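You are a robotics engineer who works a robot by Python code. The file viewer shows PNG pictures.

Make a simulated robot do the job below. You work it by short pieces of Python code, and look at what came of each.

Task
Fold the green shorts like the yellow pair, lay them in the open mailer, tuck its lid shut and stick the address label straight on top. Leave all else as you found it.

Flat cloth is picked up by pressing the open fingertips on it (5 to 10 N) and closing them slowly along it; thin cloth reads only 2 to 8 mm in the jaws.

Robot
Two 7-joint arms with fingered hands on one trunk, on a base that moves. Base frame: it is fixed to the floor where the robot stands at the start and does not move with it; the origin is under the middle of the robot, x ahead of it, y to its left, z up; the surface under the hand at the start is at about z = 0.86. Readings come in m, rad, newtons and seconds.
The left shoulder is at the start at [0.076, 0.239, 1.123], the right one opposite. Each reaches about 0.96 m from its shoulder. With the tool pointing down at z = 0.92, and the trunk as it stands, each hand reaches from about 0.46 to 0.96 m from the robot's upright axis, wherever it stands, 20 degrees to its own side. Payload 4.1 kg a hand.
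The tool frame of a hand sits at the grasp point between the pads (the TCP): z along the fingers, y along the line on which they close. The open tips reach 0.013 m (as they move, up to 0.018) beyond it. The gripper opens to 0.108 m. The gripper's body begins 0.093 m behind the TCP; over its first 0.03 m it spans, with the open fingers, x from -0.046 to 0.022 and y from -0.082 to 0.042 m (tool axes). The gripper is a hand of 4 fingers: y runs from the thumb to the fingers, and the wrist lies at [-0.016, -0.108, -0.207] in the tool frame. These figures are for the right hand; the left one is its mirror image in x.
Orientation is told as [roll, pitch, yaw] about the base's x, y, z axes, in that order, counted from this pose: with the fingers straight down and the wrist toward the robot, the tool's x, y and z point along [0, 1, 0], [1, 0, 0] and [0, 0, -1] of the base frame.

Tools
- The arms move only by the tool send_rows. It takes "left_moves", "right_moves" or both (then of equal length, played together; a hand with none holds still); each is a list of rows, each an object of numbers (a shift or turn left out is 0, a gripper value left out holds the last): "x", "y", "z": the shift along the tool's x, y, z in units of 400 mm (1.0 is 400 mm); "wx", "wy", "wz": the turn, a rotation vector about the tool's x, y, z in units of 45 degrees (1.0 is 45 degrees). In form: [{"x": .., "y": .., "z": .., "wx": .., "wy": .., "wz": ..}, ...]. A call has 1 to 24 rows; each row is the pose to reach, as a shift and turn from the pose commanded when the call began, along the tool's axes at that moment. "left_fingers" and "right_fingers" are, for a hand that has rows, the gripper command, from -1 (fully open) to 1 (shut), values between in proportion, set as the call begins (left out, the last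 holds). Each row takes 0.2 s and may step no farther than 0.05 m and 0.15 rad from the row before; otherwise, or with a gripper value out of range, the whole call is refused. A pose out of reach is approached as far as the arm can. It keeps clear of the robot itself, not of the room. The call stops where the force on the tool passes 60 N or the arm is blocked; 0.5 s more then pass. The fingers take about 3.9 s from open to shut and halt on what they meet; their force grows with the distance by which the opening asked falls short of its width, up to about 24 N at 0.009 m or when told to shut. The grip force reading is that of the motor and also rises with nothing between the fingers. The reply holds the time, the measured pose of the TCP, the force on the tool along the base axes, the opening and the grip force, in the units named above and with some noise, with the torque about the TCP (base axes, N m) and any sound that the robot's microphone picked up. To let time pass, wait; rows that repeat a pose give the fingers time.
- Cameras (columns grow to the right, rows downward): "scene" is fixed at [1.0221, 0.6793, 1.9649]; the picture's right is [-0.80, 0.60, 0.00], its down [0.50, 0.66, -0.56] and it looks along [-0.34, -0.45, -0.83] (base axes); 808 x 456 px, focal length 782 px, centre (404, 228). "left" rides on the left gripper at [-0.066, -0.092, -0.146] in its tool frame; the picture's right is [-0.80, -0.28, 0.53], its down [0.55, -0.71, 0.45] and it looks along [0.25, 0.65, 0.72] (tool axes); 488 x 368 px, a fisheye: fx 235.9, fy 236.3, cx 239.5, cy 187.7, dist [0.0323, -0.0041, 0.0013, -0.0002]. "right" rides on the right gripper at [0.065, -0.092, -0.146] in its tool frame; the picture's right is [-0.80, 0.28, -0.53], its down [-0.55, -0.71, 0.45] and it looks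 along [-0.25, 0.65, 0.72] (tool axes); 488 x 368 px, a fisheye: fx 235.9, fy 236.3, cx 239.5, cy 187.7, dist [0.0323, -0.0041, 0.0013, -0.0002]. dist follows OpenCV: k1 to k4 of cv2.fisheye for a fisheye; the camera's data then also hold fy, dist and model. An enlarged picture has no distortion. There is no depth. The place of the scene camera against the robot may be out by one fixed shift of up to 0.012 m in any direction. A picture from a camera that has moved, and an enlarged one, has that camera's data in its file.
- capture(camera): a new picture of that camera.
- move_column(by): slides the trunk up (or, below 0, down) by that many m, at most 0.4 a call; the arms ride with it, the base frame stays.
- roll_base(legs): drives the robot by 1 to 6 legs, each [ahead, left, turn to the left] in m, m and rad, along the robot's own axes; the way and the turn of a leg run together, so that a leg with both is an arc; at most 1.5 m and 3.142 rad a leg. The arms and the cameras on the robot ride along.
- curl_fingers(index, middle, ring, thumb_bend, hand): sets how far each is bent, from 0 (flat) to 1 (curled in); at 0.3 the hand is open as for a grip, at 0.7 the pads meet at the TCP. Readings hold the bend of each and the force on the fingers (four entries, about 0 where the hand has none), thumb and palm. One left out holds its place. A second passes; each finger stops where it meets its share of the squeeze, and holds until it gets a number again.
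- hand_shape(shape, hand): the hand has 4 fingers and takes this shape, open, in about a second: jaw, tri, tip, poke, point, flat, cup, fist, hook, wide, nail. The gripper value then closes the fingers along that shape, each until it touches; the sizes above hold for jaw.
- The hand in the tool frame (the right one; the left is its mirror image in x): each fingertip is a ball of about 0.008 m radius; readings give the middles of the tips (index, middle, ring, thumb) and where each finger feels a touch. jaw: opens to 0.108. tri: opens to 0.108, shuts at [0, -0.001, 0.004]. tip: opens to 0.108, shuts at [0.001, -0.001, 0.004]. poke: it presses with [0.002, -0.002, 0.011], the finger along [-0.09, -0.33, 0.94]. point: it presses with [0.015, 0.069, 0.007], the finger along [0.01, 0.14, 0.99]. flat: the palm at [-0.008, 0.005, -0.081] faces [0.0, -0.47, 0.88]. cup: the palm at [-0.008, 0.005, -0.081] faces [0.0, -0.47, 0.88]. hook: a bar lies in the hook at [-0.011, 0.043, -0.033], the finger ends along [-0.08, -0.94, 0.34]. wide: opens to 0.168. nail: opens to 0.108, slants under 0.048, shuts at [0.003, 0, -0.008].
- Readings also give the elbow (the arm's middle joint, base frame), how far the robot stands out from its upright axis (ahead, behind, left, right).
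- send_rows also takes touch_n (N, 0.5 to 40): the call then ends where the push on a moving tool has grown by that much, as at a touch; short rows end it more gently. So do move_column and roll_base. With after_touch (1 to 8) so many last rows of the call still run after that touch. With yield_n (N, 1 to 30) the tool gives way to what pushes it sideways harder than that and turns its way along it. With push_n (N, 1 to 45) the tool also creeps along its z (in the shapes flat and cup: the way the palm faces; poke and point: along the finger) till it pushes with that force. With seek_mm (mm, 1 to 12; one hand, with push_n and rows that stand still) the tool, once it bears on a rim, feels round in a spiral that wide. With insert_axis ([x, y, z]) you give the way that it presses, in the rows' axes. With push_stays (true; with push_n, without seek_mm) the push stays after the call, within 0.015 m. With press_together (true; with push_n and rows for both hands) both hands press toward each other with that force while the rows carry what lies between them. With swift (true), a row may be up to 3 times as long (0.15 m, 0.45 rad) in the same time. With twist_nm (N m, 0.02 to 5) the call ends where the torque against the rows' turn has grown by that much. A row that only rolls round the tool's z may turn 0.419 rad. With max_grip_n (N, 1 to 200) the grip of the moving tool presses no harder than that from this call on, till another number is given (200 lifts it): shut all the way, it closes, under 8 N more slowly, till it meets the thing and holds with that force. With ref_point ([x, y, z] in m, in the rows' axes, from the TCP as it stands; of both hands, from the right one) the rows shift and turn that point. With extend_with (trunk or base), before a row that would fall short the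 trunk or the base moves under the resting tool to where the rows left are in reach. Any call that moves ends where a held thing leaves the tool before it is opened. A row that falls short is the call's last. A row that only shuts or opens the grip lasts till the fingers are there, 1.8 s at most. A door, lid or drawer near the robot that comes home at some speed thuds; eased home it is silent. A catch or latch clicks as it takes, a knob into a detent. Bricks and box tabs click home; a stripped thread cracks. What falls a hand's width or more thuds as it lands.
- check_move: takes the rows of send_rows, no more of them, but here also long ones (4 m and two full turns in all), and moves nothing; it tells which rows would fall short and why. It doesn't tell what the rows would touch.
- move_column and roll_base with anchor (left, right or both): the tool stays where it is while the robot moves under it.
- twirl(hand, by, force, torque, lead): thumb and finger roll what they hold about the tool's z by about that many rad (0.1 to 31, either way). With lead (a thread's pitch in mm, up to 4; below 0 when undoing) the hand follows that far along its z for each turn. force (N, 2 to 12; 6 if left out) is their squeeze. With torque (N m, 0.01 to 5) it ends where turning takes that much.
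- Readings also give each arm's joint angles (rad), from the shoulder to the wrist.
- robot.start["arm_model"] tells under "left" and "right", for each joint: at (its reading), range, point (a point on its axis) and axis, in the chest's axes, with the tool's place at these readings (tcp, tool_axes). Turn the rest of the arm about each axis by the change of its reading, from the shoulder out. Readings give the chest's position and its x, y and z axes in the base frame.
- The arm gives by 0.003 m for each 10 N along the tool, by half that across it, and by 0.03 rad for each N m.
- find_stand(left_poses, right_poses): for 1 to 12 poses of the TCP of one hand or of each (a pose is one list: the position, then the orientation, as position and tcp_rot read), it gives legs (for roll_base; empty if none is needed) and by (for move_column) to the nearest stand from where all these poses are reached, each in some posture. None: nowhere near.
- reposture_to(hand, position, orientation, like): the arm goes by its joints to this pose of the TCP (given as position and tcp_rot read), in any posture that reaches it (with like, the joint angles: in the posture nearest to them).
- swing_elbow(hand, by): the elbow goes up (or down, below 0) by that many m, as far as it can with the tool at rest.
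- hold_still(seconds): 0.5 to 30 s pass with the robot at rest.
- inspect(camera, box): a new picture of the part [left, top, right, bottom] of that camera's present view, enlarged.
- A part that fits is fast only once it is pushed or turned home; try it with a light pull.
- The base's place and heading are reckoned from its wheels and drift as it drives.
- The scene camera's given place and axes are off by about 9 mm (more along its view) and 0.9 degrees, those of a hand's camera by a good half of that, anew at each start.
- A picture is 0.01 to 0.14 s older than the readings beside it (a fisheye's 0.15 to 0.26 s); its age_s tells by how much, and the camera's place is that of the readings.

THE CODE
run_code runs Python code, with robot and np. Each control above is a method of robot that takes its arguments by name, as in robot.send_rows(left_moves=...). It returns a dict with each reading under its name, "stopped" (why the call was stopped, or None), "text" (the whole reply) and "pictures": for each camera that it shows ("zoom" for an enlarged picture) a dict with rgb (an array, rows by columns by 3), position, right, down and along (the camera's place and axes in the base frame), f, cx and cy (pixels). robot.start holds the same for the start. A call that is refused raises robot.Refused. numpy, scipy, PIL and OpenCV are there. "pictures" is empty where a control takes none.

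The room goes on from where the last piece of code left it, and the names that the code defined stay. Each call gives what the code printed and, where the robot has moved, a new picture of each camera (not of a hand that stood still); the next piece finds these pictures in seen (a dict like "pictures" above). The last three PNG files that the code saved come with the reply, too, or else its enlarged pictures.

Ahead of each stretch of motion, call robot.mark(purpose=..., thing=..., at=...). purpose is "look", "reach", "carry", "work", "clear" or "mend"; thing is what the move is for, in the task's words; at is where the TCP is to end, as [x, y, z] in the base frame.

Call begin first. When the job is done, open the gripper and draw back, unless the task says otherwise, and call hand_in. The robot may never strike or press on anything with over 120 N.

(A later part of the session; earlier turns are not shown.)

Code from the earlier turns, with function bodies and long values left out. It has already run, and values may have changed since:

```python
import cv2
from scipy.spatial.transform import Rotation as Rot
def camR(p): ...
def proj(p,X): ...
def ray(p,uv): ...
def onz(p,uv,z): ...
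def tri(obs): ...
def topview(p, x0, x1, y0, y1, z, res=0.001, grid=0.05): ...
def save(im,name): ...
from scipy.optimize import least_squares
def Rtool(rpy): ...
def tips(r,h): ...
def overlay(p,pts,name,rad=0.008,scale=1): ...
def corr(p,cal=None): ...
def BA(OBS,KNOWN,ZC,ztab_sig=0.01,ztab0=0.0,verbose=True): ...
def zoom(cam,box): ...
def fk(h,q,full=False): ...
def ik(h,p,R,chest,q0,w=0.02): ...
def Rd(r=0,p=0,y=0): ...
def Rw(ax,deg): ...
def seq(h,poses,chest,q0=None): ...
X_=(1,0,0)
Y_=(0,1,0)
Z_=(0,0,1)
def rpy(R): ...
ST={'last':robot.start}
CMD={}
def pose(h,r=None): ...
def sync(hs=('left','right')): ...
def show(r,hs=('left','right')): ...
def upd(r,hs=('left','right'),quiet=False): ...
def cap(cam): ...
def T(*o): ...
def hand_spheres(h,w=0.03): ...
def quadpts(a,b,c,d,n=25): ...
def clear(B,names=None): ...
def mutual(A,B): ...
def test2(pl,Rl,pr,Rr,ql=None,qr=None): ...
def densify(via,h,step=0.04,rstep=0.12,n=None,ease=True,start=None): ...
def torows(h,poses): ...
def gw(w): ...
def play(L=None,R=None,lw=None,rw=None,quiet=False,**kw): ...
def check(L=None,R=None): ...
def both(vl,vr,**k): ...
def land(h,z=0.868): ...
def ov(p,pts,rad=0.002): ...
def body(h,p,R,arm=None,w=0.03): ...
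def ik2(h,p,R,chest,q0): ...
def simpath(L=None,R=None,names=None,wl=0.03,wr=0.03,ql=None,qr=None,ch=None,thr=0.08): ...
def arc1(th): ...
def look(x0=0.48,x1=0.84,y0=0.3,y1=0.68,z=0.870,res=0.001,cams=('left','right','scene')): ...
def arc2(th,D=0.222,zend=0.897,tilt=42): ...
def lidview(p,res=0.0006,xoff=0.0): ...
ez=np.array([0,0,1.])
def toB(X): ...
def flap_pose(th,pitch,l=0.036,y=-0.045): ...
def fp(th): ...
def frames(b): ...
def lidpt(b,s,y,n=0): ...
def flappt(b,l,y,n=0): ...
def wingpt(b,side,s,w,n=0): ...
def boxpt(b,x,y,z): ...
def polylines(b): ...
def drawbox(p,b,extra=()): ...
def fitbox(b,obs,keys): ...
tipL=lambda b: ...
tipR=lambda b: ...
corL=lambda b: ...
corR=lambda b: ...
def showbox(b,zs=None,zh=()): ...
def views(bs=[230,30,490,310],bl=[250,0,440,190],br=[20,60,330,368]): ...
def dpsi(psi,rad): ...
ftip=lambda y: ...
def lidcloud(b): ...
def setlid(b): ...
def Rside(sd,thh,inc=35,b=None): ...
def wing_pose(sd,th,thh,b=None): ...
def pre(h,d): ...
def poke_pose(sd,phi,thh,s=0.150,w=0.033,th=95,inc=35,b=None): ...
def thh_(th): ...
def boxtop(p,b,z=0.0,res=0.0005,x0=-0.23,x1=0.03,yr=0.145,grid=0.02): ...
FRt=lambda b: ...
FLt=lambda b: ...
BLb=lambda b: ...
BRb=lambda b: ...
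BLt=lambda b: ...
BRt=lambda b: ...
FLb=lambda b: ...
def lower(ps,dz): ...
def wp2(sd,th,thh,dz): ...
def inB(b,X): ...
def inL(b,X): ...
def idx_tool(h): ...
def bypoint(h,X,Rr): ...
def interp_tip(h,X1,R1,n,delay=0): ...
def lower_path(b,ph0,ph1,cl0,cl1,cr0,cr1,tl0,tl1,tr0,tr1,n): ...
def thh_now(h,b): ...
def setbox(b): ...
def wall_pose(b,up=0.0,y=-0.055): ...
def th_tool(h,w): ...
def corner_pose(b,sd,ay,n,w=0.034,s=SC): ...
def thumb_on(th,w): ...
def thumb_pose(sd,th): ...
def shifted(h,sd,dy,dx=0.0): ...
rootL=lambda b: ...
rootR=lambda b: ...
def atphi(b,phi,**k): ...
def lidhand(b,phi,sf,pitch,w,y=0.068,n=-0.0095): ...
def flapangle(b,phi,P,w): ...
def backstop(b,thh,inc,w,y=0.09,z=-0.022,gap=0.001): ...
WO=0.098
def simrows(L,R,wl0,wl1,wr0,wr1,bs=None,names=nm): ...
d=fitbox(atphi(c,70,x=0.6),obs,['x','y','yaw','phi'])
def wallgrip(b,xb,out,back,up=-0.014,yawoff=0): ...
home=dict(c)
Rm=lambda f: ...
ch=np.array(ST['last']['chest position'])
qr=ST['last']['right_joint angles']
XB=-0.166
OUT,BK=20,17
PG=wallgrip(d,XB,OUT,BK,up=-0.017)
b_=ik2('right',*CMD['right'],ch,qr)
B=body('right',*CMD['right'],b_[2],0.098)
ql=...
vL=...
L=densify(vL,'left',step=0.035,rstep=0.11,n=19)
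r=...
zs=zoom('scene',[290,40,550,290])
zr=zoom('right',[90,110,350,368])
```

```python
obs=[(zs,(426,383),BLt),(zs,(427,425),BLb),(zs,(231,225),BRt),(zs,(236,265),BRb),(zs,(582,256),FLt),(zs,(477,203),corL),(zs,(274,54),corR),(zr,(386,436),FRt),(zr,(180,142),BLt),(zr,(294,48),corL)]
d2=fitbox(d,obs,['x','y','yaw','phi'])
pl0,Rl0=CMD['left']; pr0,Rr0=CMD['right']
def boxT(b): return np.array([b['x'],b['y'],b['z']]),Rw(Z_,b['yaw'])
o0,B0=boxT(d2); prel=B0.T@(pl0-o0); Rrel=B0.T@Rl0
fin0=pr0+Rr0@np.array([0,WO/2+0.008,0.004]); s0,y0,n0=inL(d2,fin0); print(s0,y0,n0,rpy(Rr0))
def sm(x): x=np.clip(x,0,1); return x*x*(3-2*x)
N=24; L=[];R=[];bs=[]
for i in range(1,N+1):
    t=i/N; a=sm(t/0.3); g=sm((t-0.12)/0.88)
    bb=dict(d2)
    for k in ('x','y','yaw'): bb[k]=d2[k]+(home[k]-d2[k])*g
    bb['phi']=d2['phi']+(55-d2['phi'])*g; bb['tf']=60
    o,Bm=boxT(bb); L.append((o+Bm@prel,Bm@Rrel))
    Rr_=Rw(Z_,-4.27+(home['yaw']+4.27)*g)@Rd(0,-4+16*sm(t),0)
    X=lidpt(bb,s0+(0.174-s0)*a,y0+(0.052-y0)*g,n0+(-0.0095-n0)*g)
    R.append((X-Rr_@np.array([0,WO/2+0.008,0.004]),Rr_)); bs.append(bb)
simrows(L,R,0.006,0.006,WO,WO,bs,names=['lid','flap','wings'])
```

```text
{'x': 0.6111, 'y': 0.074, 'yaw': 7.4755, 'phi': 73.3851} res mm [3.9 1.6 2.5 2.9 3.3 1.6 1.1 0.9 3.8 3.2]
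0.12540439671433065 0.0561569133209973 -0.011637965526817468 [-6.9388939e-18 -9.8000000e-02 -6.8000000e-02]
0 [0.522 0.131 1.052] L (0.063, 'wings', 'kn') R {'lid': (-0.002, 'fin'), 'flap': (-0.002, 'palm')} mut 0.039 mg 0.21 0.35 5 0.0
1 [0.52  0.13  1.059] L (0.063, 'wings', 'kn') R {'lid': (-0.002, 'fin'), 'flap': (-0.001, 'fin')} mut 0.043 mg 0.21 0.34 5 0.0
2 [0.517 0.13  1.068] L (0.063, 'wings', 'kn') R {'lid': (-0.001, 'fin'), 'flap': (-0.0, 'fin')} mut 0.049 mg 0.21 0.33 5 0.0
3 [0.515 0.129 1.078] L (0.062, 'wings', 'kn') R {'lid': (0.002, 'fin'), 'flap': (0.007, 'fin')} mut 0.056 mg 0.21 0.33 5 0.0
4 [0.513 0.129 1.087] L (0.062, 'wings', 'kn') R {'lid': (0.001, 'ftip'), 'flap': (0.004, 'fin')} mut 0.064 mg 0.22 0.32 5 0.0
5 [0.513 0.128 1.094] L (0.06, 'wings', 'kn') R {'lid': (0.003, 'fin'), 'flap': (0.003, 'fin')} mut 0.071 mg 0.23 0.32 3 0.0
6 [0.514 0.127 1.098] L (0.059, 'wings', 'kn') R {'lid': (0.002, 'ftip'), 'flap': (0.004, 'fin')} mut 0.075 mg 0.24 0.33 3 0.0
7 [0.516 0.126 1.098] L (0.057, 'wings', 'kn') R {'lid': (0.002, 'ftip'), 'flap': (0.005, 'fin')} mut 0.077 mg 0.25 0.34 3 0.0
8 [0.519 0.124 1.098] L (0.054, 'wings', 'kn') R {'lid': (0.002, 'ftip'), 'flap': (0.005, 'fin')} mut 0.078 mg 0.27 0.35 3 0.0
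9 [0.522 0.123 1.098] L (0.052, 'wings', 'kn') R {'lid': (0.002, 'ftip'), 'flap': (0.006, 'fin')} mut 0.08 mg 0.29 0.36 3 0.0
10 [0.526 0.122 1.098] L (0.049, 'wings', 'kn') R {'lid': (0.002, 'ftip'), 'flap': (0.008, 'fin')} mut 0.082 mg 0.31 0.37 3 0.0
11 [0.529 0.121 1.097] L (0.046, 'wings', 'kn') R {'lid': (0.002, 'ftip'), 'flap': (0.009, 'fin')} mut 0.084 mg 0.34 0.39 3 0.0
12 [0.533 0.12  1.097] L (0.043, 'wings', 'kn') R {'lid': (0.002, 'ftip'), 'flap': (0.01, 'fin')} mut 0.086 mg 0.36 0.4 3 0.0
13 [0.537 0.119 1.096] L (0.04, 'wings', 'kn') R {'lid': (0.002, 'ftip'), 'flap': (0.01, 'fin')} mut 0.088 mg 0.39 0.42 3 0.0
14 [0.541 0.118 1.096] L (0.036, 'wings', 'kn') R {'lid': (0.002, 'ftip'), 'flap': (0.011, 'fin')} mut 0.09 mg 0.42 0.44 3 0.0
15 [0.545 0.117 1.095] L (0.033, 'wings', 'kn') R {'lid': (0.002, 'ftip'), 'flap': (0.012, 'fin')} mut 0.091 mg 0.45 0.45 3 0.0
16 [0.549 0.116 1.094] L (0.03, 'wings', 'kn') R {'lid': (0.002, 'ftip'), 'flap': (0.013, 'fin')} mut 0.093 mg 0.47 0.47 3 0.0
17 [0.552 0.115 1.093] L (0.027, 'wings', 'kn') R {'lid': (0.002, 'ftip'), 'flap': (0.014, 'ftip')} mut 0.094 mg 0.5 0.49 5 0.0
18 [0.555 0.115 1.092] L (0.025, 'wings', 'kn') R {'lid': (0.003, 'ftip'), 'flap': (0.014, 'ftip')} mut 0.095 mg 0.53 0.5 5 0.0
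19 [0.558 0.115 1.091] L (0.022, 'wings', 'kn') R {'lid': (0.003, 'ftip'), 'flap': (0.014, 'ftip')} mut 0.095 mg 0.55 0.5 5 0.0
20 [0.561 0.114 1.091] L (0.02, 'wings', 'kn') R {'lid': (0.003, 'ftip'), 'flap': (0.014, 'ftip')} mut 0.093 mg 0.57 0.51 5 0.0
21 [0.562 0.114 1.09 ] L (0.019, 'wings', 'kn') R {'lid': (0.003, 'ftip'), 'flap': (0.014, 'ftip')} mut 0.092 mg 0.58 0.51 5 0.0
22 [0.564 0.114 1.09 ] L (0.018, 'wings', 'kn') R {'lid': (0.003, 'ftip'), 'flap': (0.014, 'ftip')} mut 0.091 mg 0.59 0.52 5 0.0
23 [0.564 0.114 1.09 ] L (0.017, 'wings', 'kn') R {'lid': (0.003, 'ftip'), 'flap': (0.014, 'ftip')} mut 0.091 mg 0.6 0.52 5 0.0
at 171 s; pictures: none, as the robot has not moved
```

```python
robot.mark(purpose='mend',thing='mailer',at=[float(v) for v in L[-1][0]])
r=play(L,R,lw=0.0,max_grip_n=15)
zs=zoom('scene',[250,60,510,310]); zr=zoom('right',[90,110,350,368]); zl=zoom('left',[0,60,340,368])
e_=atphi(home,55,tf=60)
save(drawbox(zs,e_),'g.png'); save(np.hstack([zr['rgb'],drawbox(zr,e_)]),'h.png'); save(np.hstack([zl['rgb'],drawbox(zl,e_)]),'e.png')
```

```text
t 175.9 stopped: None
  left [0.5459, 0.1781, 0.9088] rpy [17.7, -19.1, -97.3] F [-3.6, 0.6, 1.3] M [0.02, 0.05, -0.1] w 0.0055 g 15.3 ff [4.2, 4.6, 4.5, 0.1, 12.5, 0.0]
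     q [0.506, 0.873, -0.771, 1.93, 1.611, -0.761, -1.121] elb [0.249, 0.563, 1.109]
  right [0.5656, 0.1147, 1.0808] rpy [0.3, 13.1, -3.0] F [0.4, -0.5, 0.0] M [0.05, -0.14, 0.25] w 0.0968 g 0.1 ff [1.4, 0.5, 0.1, 0.0, 0.0, 0.0]
     q [1.511, 0.553, -1.442, 1.969, 1.105, -1.491, 1.822] elb [0.458, -0.24, 1.34]
  > left_touch: [[-0.0078, -0.0018, 0.0018], [0.0112, 0.0012, 0.0019], [0.0282, 0.0037, -0.0019], [0.0006, -0.0107, 0.0039]]
  > right_touch: [[0.01, 0.052, 0.0091], [-0.0091, 0.0519, 0.01], -, -]
  > left joints allow a turn about the tool's z of: [2.094, -1.92]
  > right joints allow a turn about the tool's z of: [1.92, -3.316]
at 176 s; pictures: scene, right, left, g.png, h.png, e.png
```

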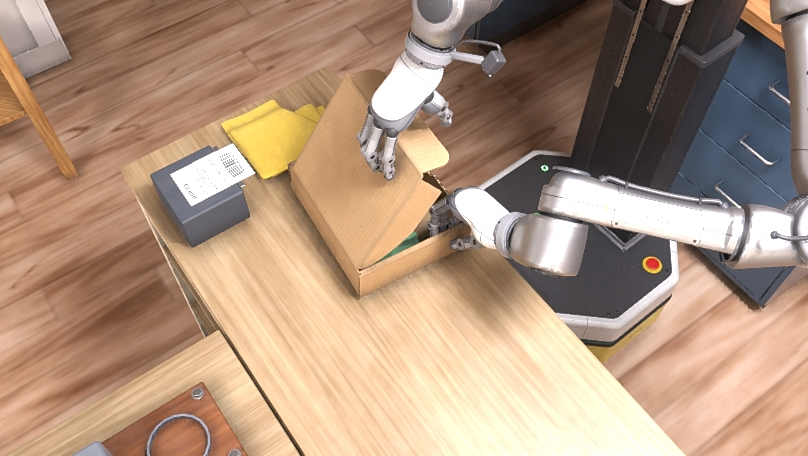

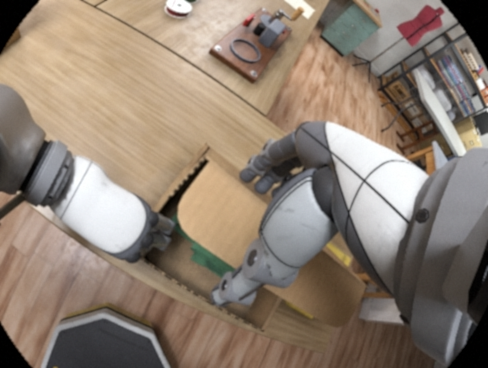

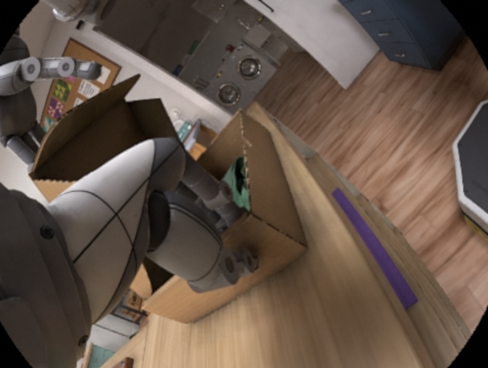

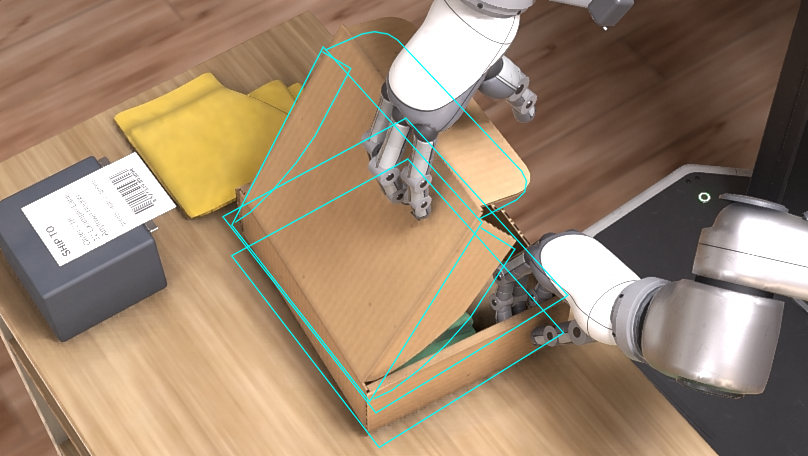

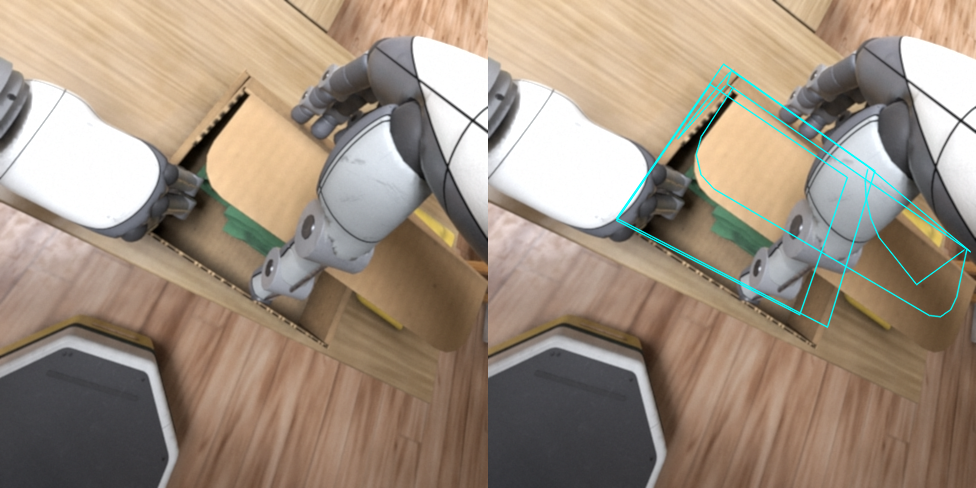

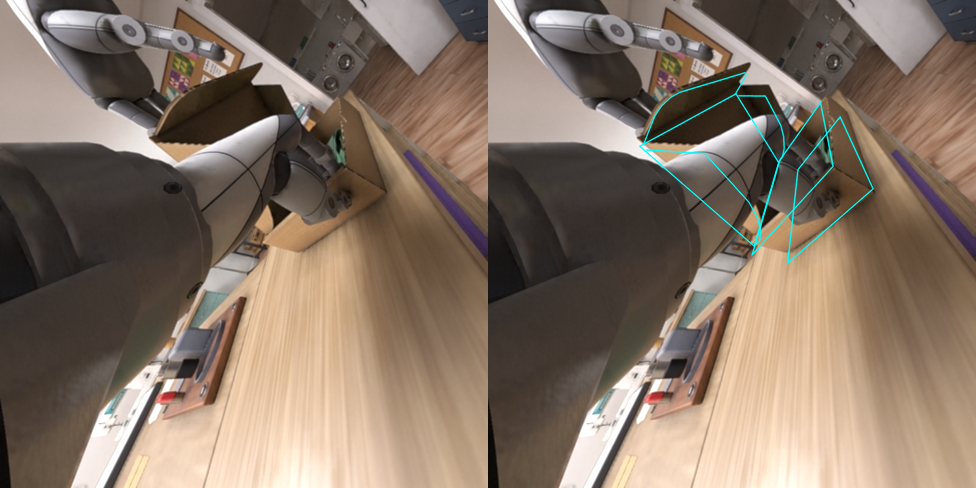

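```python
save(zs['rgb'],'g.png'); zl=zoom('left',[20,40,330,340]); save(np.hstack([zl['rgb'],zr['rgb']]),'h.png')
z4=zoom('scene',[320,215,450,305]); save(z4['rgb'],'e.png')
```

```text
at 176 s; pictures: g.png, h.png, e.png
```

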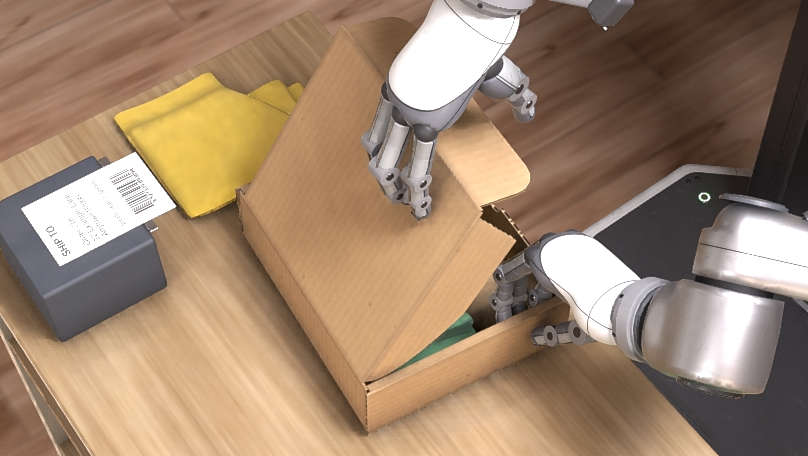

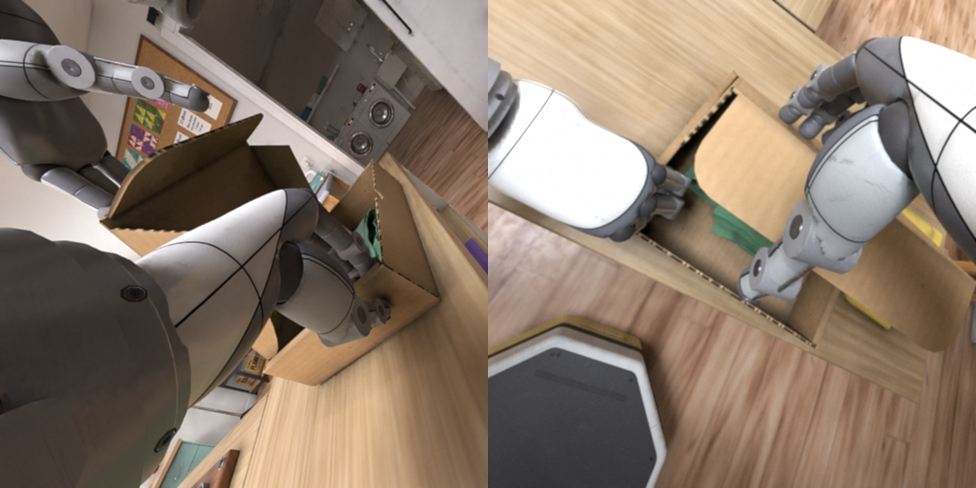

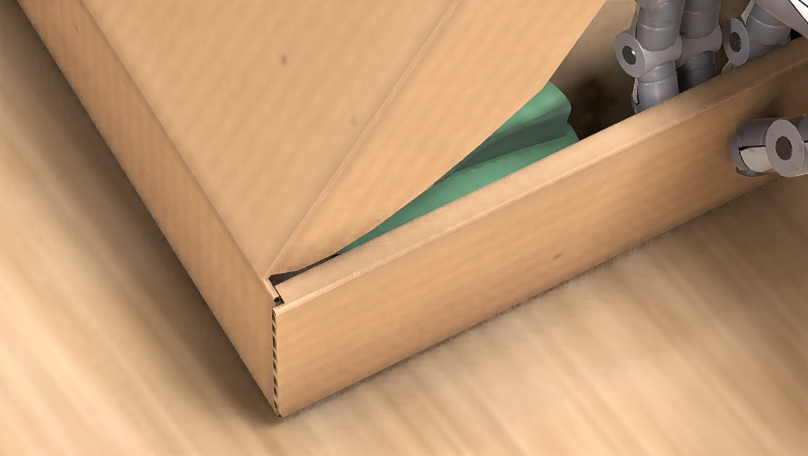

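```python
obs=[(zs,(366,390),BLt),(zs,(367,432),BLb),(zs,(236,190),BRt),(zs,(243,232),BRb),(zs,(481,209),corL),(zs,(344,25),corR),(zs,(515,242),tipL),
(zl,(381,262),FLt),(zl,(439,298),FLb),(zl,(264,373),BLt),(zl,(316,386),BLb),(zl,(372,161),FRt),(zl,(104,222),corL),(zl,(289,146),tipR),(zr,(327,347),FRt),(zr,(246,73),corL)]
e1=fitbox(e_,obs,['x','y','yaw','phi'])
def fit6(b,obs):
    def mk(v):
        c_=dict(b); c_.update(x=v[0],y=v[1],yaw=v[2],phi=v[3]); piv=boxpt(c_,-0.1,0.122,-0.0625); Rb=Rw(Z_,v[2]); Q=Rb@Rw(X_,v[4])@Rw(Y_,v[5])@Rb.T
        return c_,(lambda X:piv+Q@(X-piv)+np.array([0,0,v[6]]))
    def f(v):
        c_,g=mk(v); r=[]
        for p,uv,fn in obs:
            q=corr(p); r+=list(np.cross(g(fn(c_))-q['position'],ray(q,uv))*1000)
        return r
    s=least_squares(f,[b['x'],b['y'],b['yaw'],b['phi'],0,0,0],x_scale=[.001,.001,.5,.5,.5,.5,.001]); print(s.x.round(4),np.linalg.norm(s.fun.reshape(-1,3),axis=1).round(1)); return mk(s.x)
e6,g6=fit6(e1,obs)
print([inL(e1,t).round(4) for t in tips(ST['last'],'right')])
```

```text
{'x': 0.6937, 'y': 0.0399, 'yaw': -8.1207, 'phi': 56.0494} res mm [5.  2.3 4.5 4.6 7.4 6.8 2.8 1.1 1.7 6.2 3.2 2.7 5.6 1.3 1.9 9.6]
[ 6.9680e-01  4.1400e-02 -7.7442e+00  5.7216e+01 -4.5300e-02 -2.1136e+00
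  2.6000e-03] [3.2 1.8 2.3 1.3 3.2 3.5 0.8 2.1 0.8 1.7 4.5 1.2 1.4 3.8 0.3 8.5]
[array([ 0.1614,  0.0693, -0.0067]), array([ 0.1611,  0.0515, -0.0081]), array([ 0.162 ,  0.0332, -0.0134]), array([0.2445, 0.0439, 0.0676])]
at 176 s; pictures: none, as the robot has not moved
```

```python
def drawbox6(p,b,g,extra=()):
    q=corr(p); im=np.ascontiguousarray(p['rgb']).copy()
    for Ln in polylines(b):
        Ln=[g(np.array(x)) for x in Ln]
        pts=np.vstack([np.linspace(Ln[i],Ln[i+1],8) for i in range(len(Ln)-1)])
        uv=proj(q,pts); cv2.polylines(im,[np.round(np.clip(uv,-5000,5000)*8).astype(np.int32)],False,(0,255,255),1,cv2.LINE_AA,3)
    for X in extra:
        uv=proj(q,X); cv2.circle(im,(int(uv[0]),int(uv[1])),3,(255,0,0),1)
    return im
z5=zoom('left',[0,30,200,210])
tp=tips(ST['last'],'right')
save(drawbox6(zs,e6,g6,tp),'g.png'); save(np.hstack([drawbox6(z5,e6,g6,tp),drawbox6(zr,e6,g6,tp)]),'e.png')
def inL6(X):
    o=g6(lidpt(e6,0,0,0)); A_=np.array([g6(lidpt(e6,*v))-o for v in np.eye(3)]); return A_@(X-o)
print([inL6(t).round(4) for t in tp])
```

```text
[array([ 0.1561,  0.0679, -0.0057]), array([ 0.1559,  0.05  , -0.007 ]), array([ 0.1568,  0.0317, -0.0122]), array([0.2405, 0.0432, 0.0673])]
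at 176 s; pictures: g.png, e.png
```

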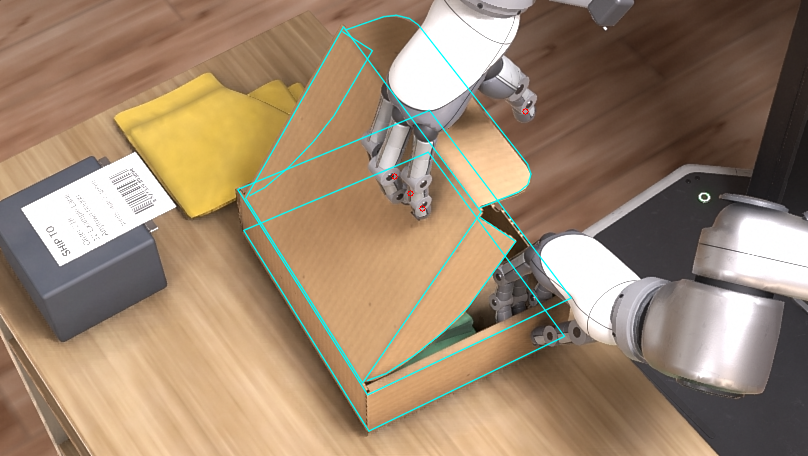

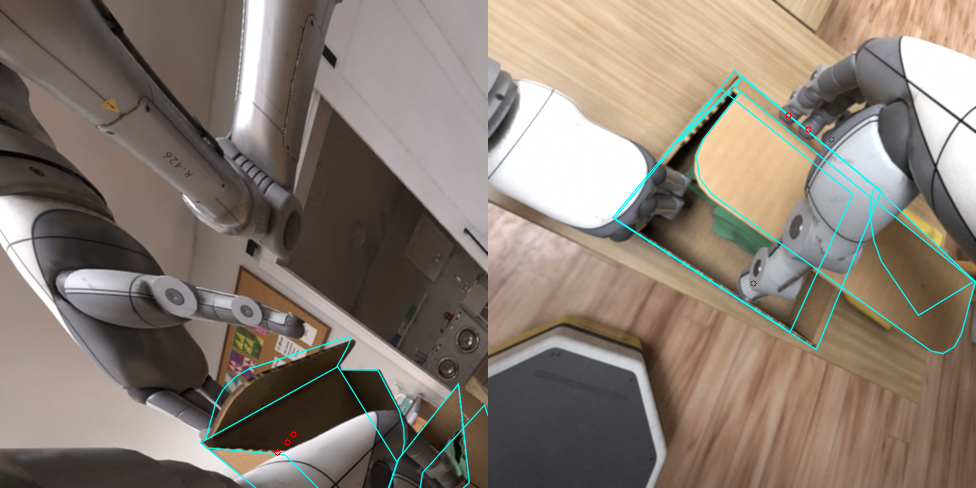

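```python
m=dict(e6); m.update(x=0.698,y=0.041,yaw=-7.7,phi=54,tf=100)
pr0,Rr0=CMD['right']; fin0=pr0+Rr0@np.array([0,0.097/2+0.008,0.004]); print(inL(atphi(m,56.5),fin0))
WC=0.048
pit=[15.5,19,21,21,21,20.5,20,19,17.5,16,14.5,13,12.3,12]
finT=lidpt(m,0.151,0.052,-0.0095); R=[]
for i,pt in enumerate(pit):
    t=0.2*(i+1); w=max(WC,0.097-0.0277*max(0,t-0.1)); g=sm((i+1-6)/8)
    Rr_=Rw(Z_,-2.5+(m['yaw']+2.5)*sm((i+1)/5))@Rd(0,pt,0)
    R.append((fin0+(finT-fin0)*g-Rr_@np.array([0,w/2+0.008,0.004]),Rr_))
print(flapangle(m,54,R[-1],WC))
robot.mark(purpose='work',thing='mailer lid',at=[float(v) for v in R[-1][0]])
r=play(None,R,rw=WC,max_grip_n=200)
print(r['left_finger forces'])
zs=zoom('scene',[250,60,510,310]); zr=zoom('right',[90,110,350,368]); zl=zoom('left',[20,40,330,340])
tp=tips(r,'right'); print([inL(m,t).round(4) for t in tp])
save(drawbox(zs,m,tp),'g.png'); save(np.hstack([zl['rgb'],zr['rgb']]),'h.png'); save(np.hstack([drawbox(zl,m),drawbox(zr,m)]),'e.png')
```

```text
[ 0.17226598  0.05917773 -0.00803575]
(np.float64(97.61173580411746), np.float64(0.031601306662498295), array([0.56239546, 0.1087803 , 1.06803002]))
t 179.2 stopped: None
  right [0.5949, 0.1088, 1.0556] rpy [0.0, 13.6, -7.9] F [-2.1, 1.9, 6.6] M [0.11, 0.21, 0.22] w 0.057 g 5.4 ff [0.3, 0.3, 0.1, 0.0, 4.1, 0.0]
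     q [1.48, 0.525, -1.471, 1.857, 1.086, -1.463, 1.827] elb [0.459, -0.234, 1.327]
  > left_touch: [[-0.0083, -0.001, 0.0015], [0.0101, 0.0006, 0.0017], [0.0287, 0.0039, -0.0022], [-0.0003, -0.0117, 0.0051]]
  > right_touch: [[0.0088, 0.036, 0.0099], [-0.0099, 0.0366, 0.009], -, [-0.002, -0.0215, 0.0052]]
  > right joints allow a turn about the tool's z of: [1.92, -2.967]
[3.9, 5.2, 4.3, 0.0, 12.2, 0.0]
[array([ 0.1364,  0.0616, -0.0086]), array([ 0.1363,  0.0433, -0.0095]), array([ 0.1389,  0.0265, -0.0123]), array([0.1895, 0.052 , 0.0344])]
at 179 s; pictures: scene, right, g.png, h.png, e.png
```

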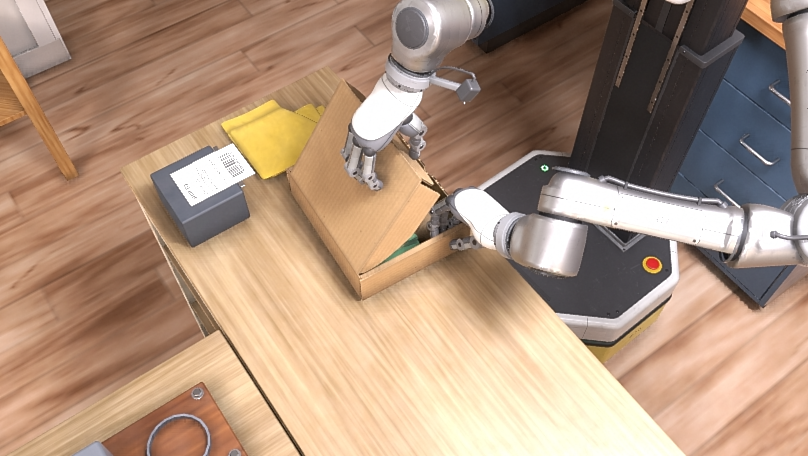

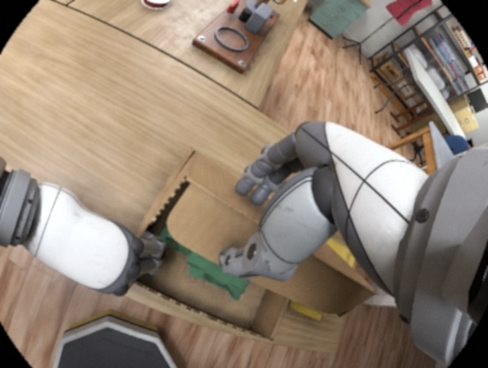

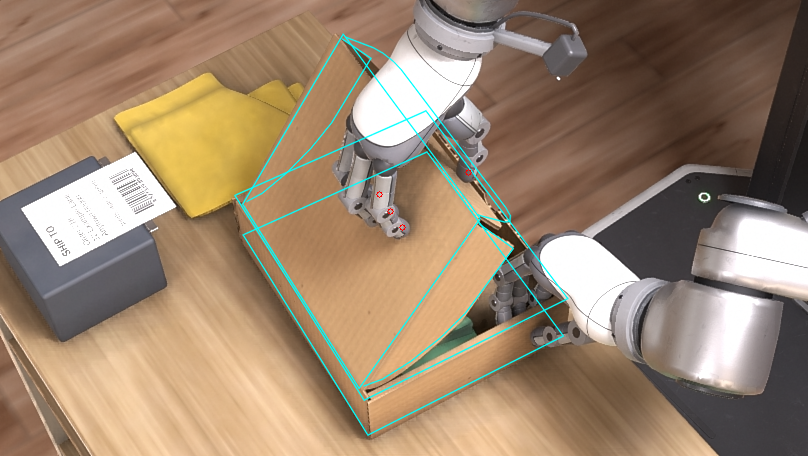

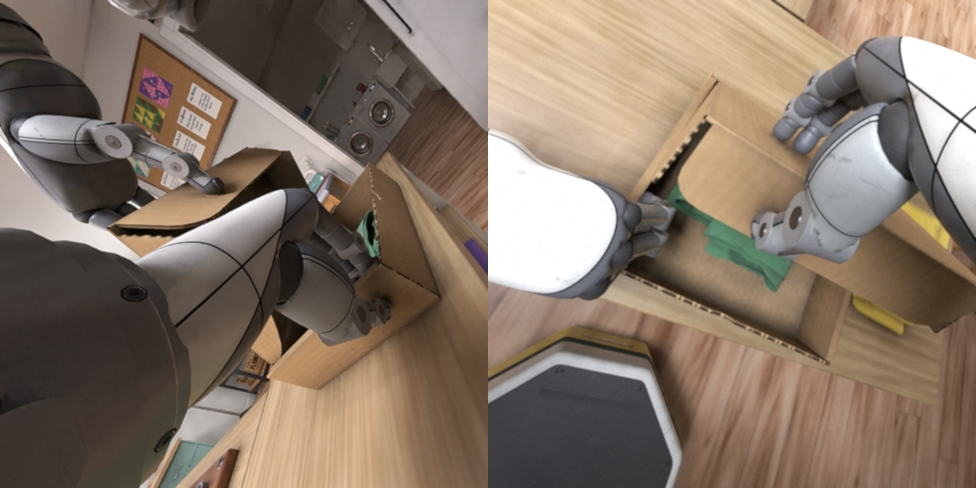

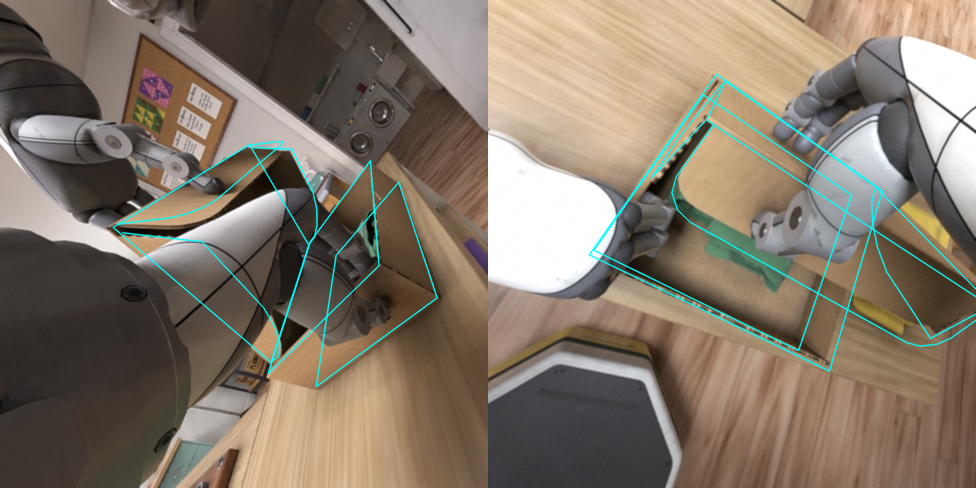

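```python
z4=zoom('scene',[335,255,415,305]); z6=zoom('scene',[260,150,340,200]); z7=zoom('left',[150,90,320,310])
save(z4['rgb'],'g.png'); save(z6['rgb'],'h.png'); save(z7['rgb'],'e.png')
print(CMD['right'][0]-pose('right')[0], rpy(CMD['right'][1]), rpy(pose('right')[1]), CMD['left'][0]-pose('left')[0]); print(ST['last']['right_fingertips'])
```

```text
[-0.00046598 -0.00132419  0.00871129] [ 1.38777878e-17  2.09439510e-01 -1.34390352e-01] [ 0.     0.237 -0.138] [-0.00185884 -0.00070766  0.0011    ]
[[0.0084, 0.0403, 0.0049], [-0.0099, 0.041, 0.0042], [-0.0267, 0.0409, 0.0004], [-0.0015, -0.028, 0.0032]]
at 179 s; pictures: g.png, h.png, e.png
```

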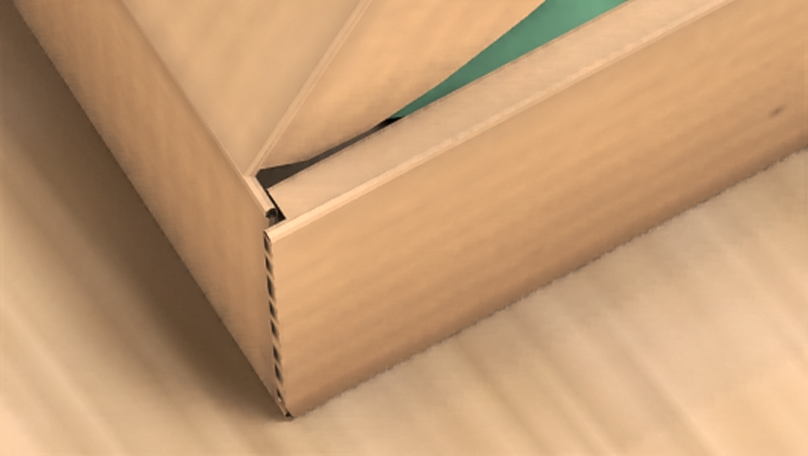

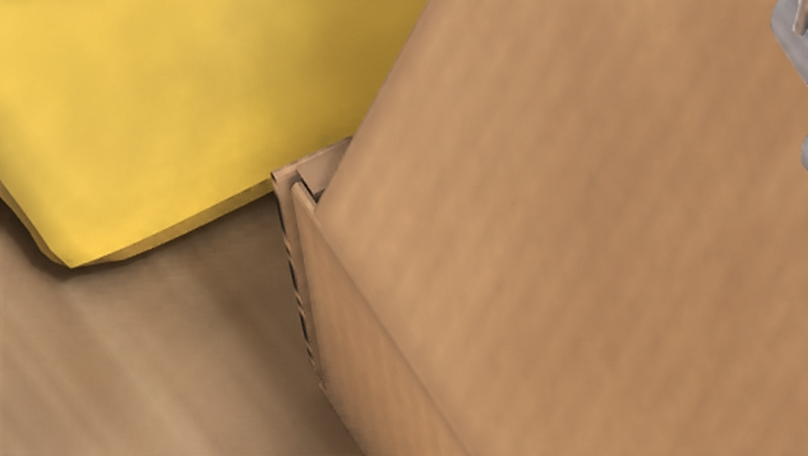

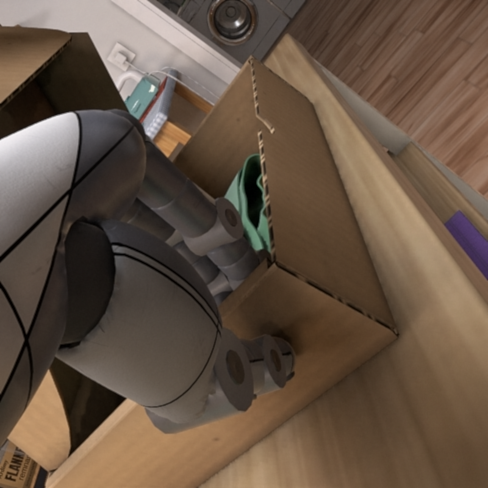

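```python
obs=[(z4,(267,233),BLt),(z4,(288,416),BLb),(z6,(272,176),BRt),(z6,(322,385),BRb),(z7,(274,262),FLt),(z7,(397,336),FLb),(z7,(251,58),FRt),(zr,(341,365),FRt),(zr,(226,75),corL),(zl,(107,228),corL)]
m=fitbox(m,obs,['x','y','yaw','phi']); m['tf']=112; _=fit6(m,obs)
CMD['right']=pose('right')
print([inL(m,t).round(4) for t in tips(ST['last'],'right')]); print([inB(m,t).round(4) for t in tips(ST['last'],'left')])
setlid(m); setbox(m)
pl0,Rl0=CMD['left']; Rb=Rw(Z_,m['yaw']); eyb=Rb[:,1]; exb=Rb[:,0]
PL=backstop(m,-34,40,0.095,y=0.074,z=-0.02,gap=0.001)
def tiltout(a): return Rw(exb,-a)@Rl0
def Rmix(A,B,f): return (Rot.from_rotvec(f*(Rot.from_matrix(B)*Rot.from_matrix(A).inv()).as_rotvec())*Rot.from_matrix(A)).as_matrix()
vL=[(pl0+0.004*eyb+0.014*ez,tiltout(10)),(pl0+0.018*eyb+0.028*ez,tiltout(18)),(pl0+0.06*eyb+0.035*ez+0.015*exb,Rmix(tiltout(20),PL[1],0.2)),(boxpt(m,-0.06,0.21,0.005),Rmix(tiltout(20),PL[1],0.65)),(PL[0]+0.016*exb+0.03*eyb+0.008*ez,PL[1]),PL]
L=[CMD['left']]+densify(vL,'left',step=0.035,rstep=0.11,n=23)
ch=np.array(ST['last']['chest position']); ql=ST['last']['left_joint angles']; qr=ST['last']['right_joint angles']
b_=ik2('right',*CMD['right'],ch,qr); B=body('right',*CMD['right'],b_[2],0.05)
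for i,P in enumerate(L):
    w=min(0.095,0.006+0.0277*0.2*(i+0.5)); a=ik2('left',P[0],P[1],ch,ql); ql=a[0]; A=body('left',P[0],P[1],a[2],w)
    print(i,P[0].round(3),clear(A,['lid','wings','box']),mutual(A,B)[0],round(a[3].min(),2),inB(m,P[0]+P[1]@np.array([-0.009,w/2+0.008,0.004])).round(3),inB(m,P[0]+P[1]@th_tool('left',w)).round(3))
```

```text
{'x': 0.6992, 'y': 0.0454, 'yaw': -6.4361, 'phi': 59.0529} res mm [0.6 1.5 3.3 1.  1.5 2.9 1.9 0.8 8.7 7.6]
[ 6.99900e-01  4.50000e-02 -6.29000e+00  5.97657e+01 -2.96100e-01
 -7.35100e-01 -1.10000e-03] [0.9 1.7 2.4 0.7 1.9 1.9 1.3 1.1 8.3 7.9]
[array([0.1362, 0.0587, 0.0029]), array([0.1365, 0.0404, 0.0023]), array([1.395e-01, 2.360e-02, 1.000e-04]), array([0.1855, 0.0505, 0.0506])]
[array([-0.1743,  0.1085, -0.0227]), array([-0.1568,  0.109 , -0.0163]), array([-0.1409,  0.1082, -0.0071]), array([-0.1662,  0.13  , -0.0263])]
0 [0.544 0.177 0.909] {'lid': (0.081, 'kn'), 'wings': (0.028, 'kn'), 'box': (0.0, 'fin')} 0.067 0.59 [-0.176  0.1   -0.019] [-0.165  0.125 -0.023]
1 [0.544 0.178 0.913] {'lid': (0.08, 'kn'), 'wings': (0.028, 'kn'), 'box': (0.003, 'fin')} 0.069 0.61 [-0.176  0.098 -0.014] [-0.165  0.127 -0.021]
2 [0.544 0.179 0.917] {'lid': (0.08, 'kn'), 'wings': (0.028, 'kn'), 'box': (0.008, 'fin')} 0.072 0.63 [-0.176  0.097 -0.007] [-0.165  0.131 -0.018]
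3 [0.545 0.181 0.922] {'lid': (0.08, 'kn'), 'wings': (0.03, 'kn'), 'box': (0.012, 'ftip')} 0.07 0.66 [-0.176  0.096  0.   ] [-0.165  0.135 -0.015]
4 [0.545 0.184 0.928] {'lid': (0.08, 'fin'), 'wings': (0.027, 'fin'), 'box': (0.014, 'ftip')} 0.071 0.69 [-0.176  0.097  0.009] [-0.165  0.14  -0.012]
5 [0.546 0.191 0.935] {'lid': (0.078, 'fin'), 'wings': (0.026, 'fin'), 'box': (0.018, 'ftip')} 0.075 0.73 [-0.176  0.103  0.019] [-0.165  0.148 -0.008]
6 [0.55  0.209 0.941] {'lid': (0.077, 'fin'), 'wings': (0.029, 'fin'), 'box': (0.019, 'ftip')} 0.088 0.75 [-0.173  0.118  0.027] [-0.164  0.167 -0.005]
7 [0.556 0.221 0.943] {'lid': (0.077, 'fin'), 'wings': (0.029, 'fin'), 'box': (0.025, 'ftip')} 0.097 0.73 [-0.167  0.129  0.032] [-0.162  0.183 -0.005]
8 [0.562 0.232 0.944] {'lid': (0.075, 'fin'), 'wings': (0.033, 'fin'), 'box': (0.032, 'ftip')} 0.101 0.71 [-0.159  0.139  0.035] [-0.16   0.196 -0.005]
9 [0.572 0.239 0.944] {'lid': (0.071, 'fin'), 'wings': (0.037, 'fin'), 'box': (0.037, 'ftip')} 0.105 0.7 [-0.146  0.145  0.037] [-0.155  0.206 -0.007]
10 [0.587 0.246 0.943] {'lid': (0.067, 'fin'), 'wings': (0.038, 'fin'), 'box': (0.041, 'ftip')} 0.106 0.69 [-0.128  0.151  0.038] [-0.145  0.216 -0.009]
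11 [0.606 0.251 0.941] {'lid': (0.065, 'fin'), 'wings': (0.037, 'fin'), 'box': (0.044, 'ftip')} 0.105 0.69 [-0.105  0.157  0.036] [-0.131  0.225 -0.011]
12 [0.626 0.256 0.938] {'lid': (0.06, 'fin'), 'wings': (0.039, 'ftip'), 'box': (0.046, 'ftip')} 0.109 0.69 [-0.081  0.163  0.034] [-0.117  0.233 -0.013]
13 [0.645 0.259 0.935] {'lid': (0.056, 'fin'), 'wings': (0.043, 'ftip'), 'box': (0.047, 'ftip')} 0.117 0.69 [-0.058  0.166  0.03 ] [-0.104  0.24  -0.015]
14 [0.66  0.261 0.932] {'lid': (0.053, 'ftip'), 'wings': (0.047, 'ftip'), 'box': (0.047, 'ftip')} 0.127 0.7 [-0.039  0.168  0.026] [-0.094  0.244 -0.016]
15 [0.669 0.259 0.929] {'lid': (0.048, 'ftip'), 'wings': (0.046, 'ftip'), 'box': (0.043, 'ftip')} 0.134 0.7 [-0.024  0.167  0.021] [-0.089  0.244 -0.017]
16 [0.677 0.253 0.927] {'lid': (0.042, 'ftip'), 'wings': (0.042, 'ftip'), 'box': (0.036, 'ftip')} 0.139 0.71 [-0.011  0.161  0.016] [-0.084  0.239 -0.017]
17 [0.684 0.244 0.924] {'lid': (0.036, 'ftip'), 'wings': (0.035, 'ftip'), 'box': (0.028, 'ftip')} 0.143 0.71 [-0.001  0.154  0.011] [-0.079  0.23  -0.016]
18 [0.69  0.233 0.921] {'lid': (0.027, 'ftip'), 'wings': (0.028, 'ftip'), 'box': (0.019, 'ftip')} 0.147 0.72 [0.008 0.145 0.005] [-0.074  0.219 -0.016]
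19 [0.695 0.221 0.918] {'lid': (0.02, 'ftip'), 'wings': (0.021, 'ftip'), 'box': (0.013, 'ftip')} 0.15 0.66 [ 0.015  0.134 -0.   ] [-0.069  0.206 -0.016]
20 [0.699 0.205 0.914] {'lid': (0.017, 'ftip'), 'wings': (0.019, 'ftip'), 'box': (0.016, 'ftip')} 0.145 0.56 [ 0.023  0.12  -0.007] [-0.064  0.189 -0.017]
21 [0.701 0.187 0.909] {'lid': (0.022, 'ftip'), 'wings': (0.025, 'ftip'), 'box': (0.026, 'ftip')} 0.13 0.51 [ 0.027  0.102 -0.012] [-0.061  0.172 -0.021]
22 [0.692 0.173 0.905] {'lid': (0.018, 'ftip'), 'wings': (0.023, 'fin'), 'box': (0.025, 'fin')} 0.132 0.66 [ 0.02   0.087 -0.016] [-0.068  0.157 -0.025]
23 [0.681 0.16  0.902] {'lid': (0.011, 'fin'), 'wings': (0.019, 'fin'), 'box': (0.021, 'fin')} 0.122 0.75 [ 0.01   0.074 -0.02 ] [-0.077  0.143 -0.029]
at 179 s; pictures: none, as the robot has not moved
```

```python
m['phi']=54; m['x']=0.6995; setlid(m)
vL[4]=(PL[0]+0.018*exb+0.036*eyb+0.008*ez,PL[1])
L=[CMD['left']]+densify(vL,'left',step=0.035,rstep=0.11,n=23)
ql=ST['last']['left_joint angles']; wm=9
for i,P in enumerate(L):
    w=min(0.095,0.006+0.0277*0.2*(i+0.5)); a=ik2('left',P[0],P[1],ch,ql); ql=a[0]; A=body('left',P[0],P[1],a[2],w); wm=min(wm,clear(A,['wings'])['wings'][0])
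print('wing clearance',wm)
assert wm>0.008
robot.mark(purpose='reach',thing='mailer',at=[float(v) for v in PL[0]])
r=play(L,None,lw=0.095)
print(r['right_finger forces'],r['right_contact_force'],r['right_width'])
print([inB(m,t).round(4) for t in tips(r,'left')])
zs=zoom('scene',[250,60,510,310]); zr=zoom('right',[90,110,350,368]); zl=zoom('left',[240,60,488,368])
save(drawbox(zs,m,tips(r,'right')),'g.png'); save(np.hstack([zl['rgb'],zr['rgb']]),'h.png'); save(np.hstack([drawbox(zl,m),drawbox(zr,m)]),'e.png')
```

```text
wing clearance 0.014
t 187.0 stopped: None
  left [0.6822, 0.1612, 0.9012] rpy [-50.4, 0.2, -40.6] F [-0.3, 2.8, 0.2] M [0.05, 0.04, 0.17] w 0.095 g 0.0 ff [0.0, 0.0, 0.0, 0.0, 0.0, 0.0]
     q [0.894, 0.496, -0.7, 0.873, 1.948, -1.159, -0.339] elb [0.385, 0.414, 1.134]
  > right_touch: [[0.0088, 0.0349, 0.0099], [-0.0121, 0.0392, 0.0125], [-0.0264, 0.0309, 0.0051], [-0.0011, -0.0224, 0.0048]]
  > left joints allow a turn about the tool's z of: [0.175, -1.92]
[0.4, 2.3, 0.4, 0.1, 3.9, 0.0] [-1.4, -1.2, 3.6] 0.0543
[array([ 0.0098,  0.0758, -0.02  ]), array([ 0.0169,  0.0836, -0.0343]), array([ 0.0255,  0.0959, -0.0446]), array([-0.0748,  0.1452, -0.0316])]
at 187 s; pictures: scene, left, g.png, h.png, e.png
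```

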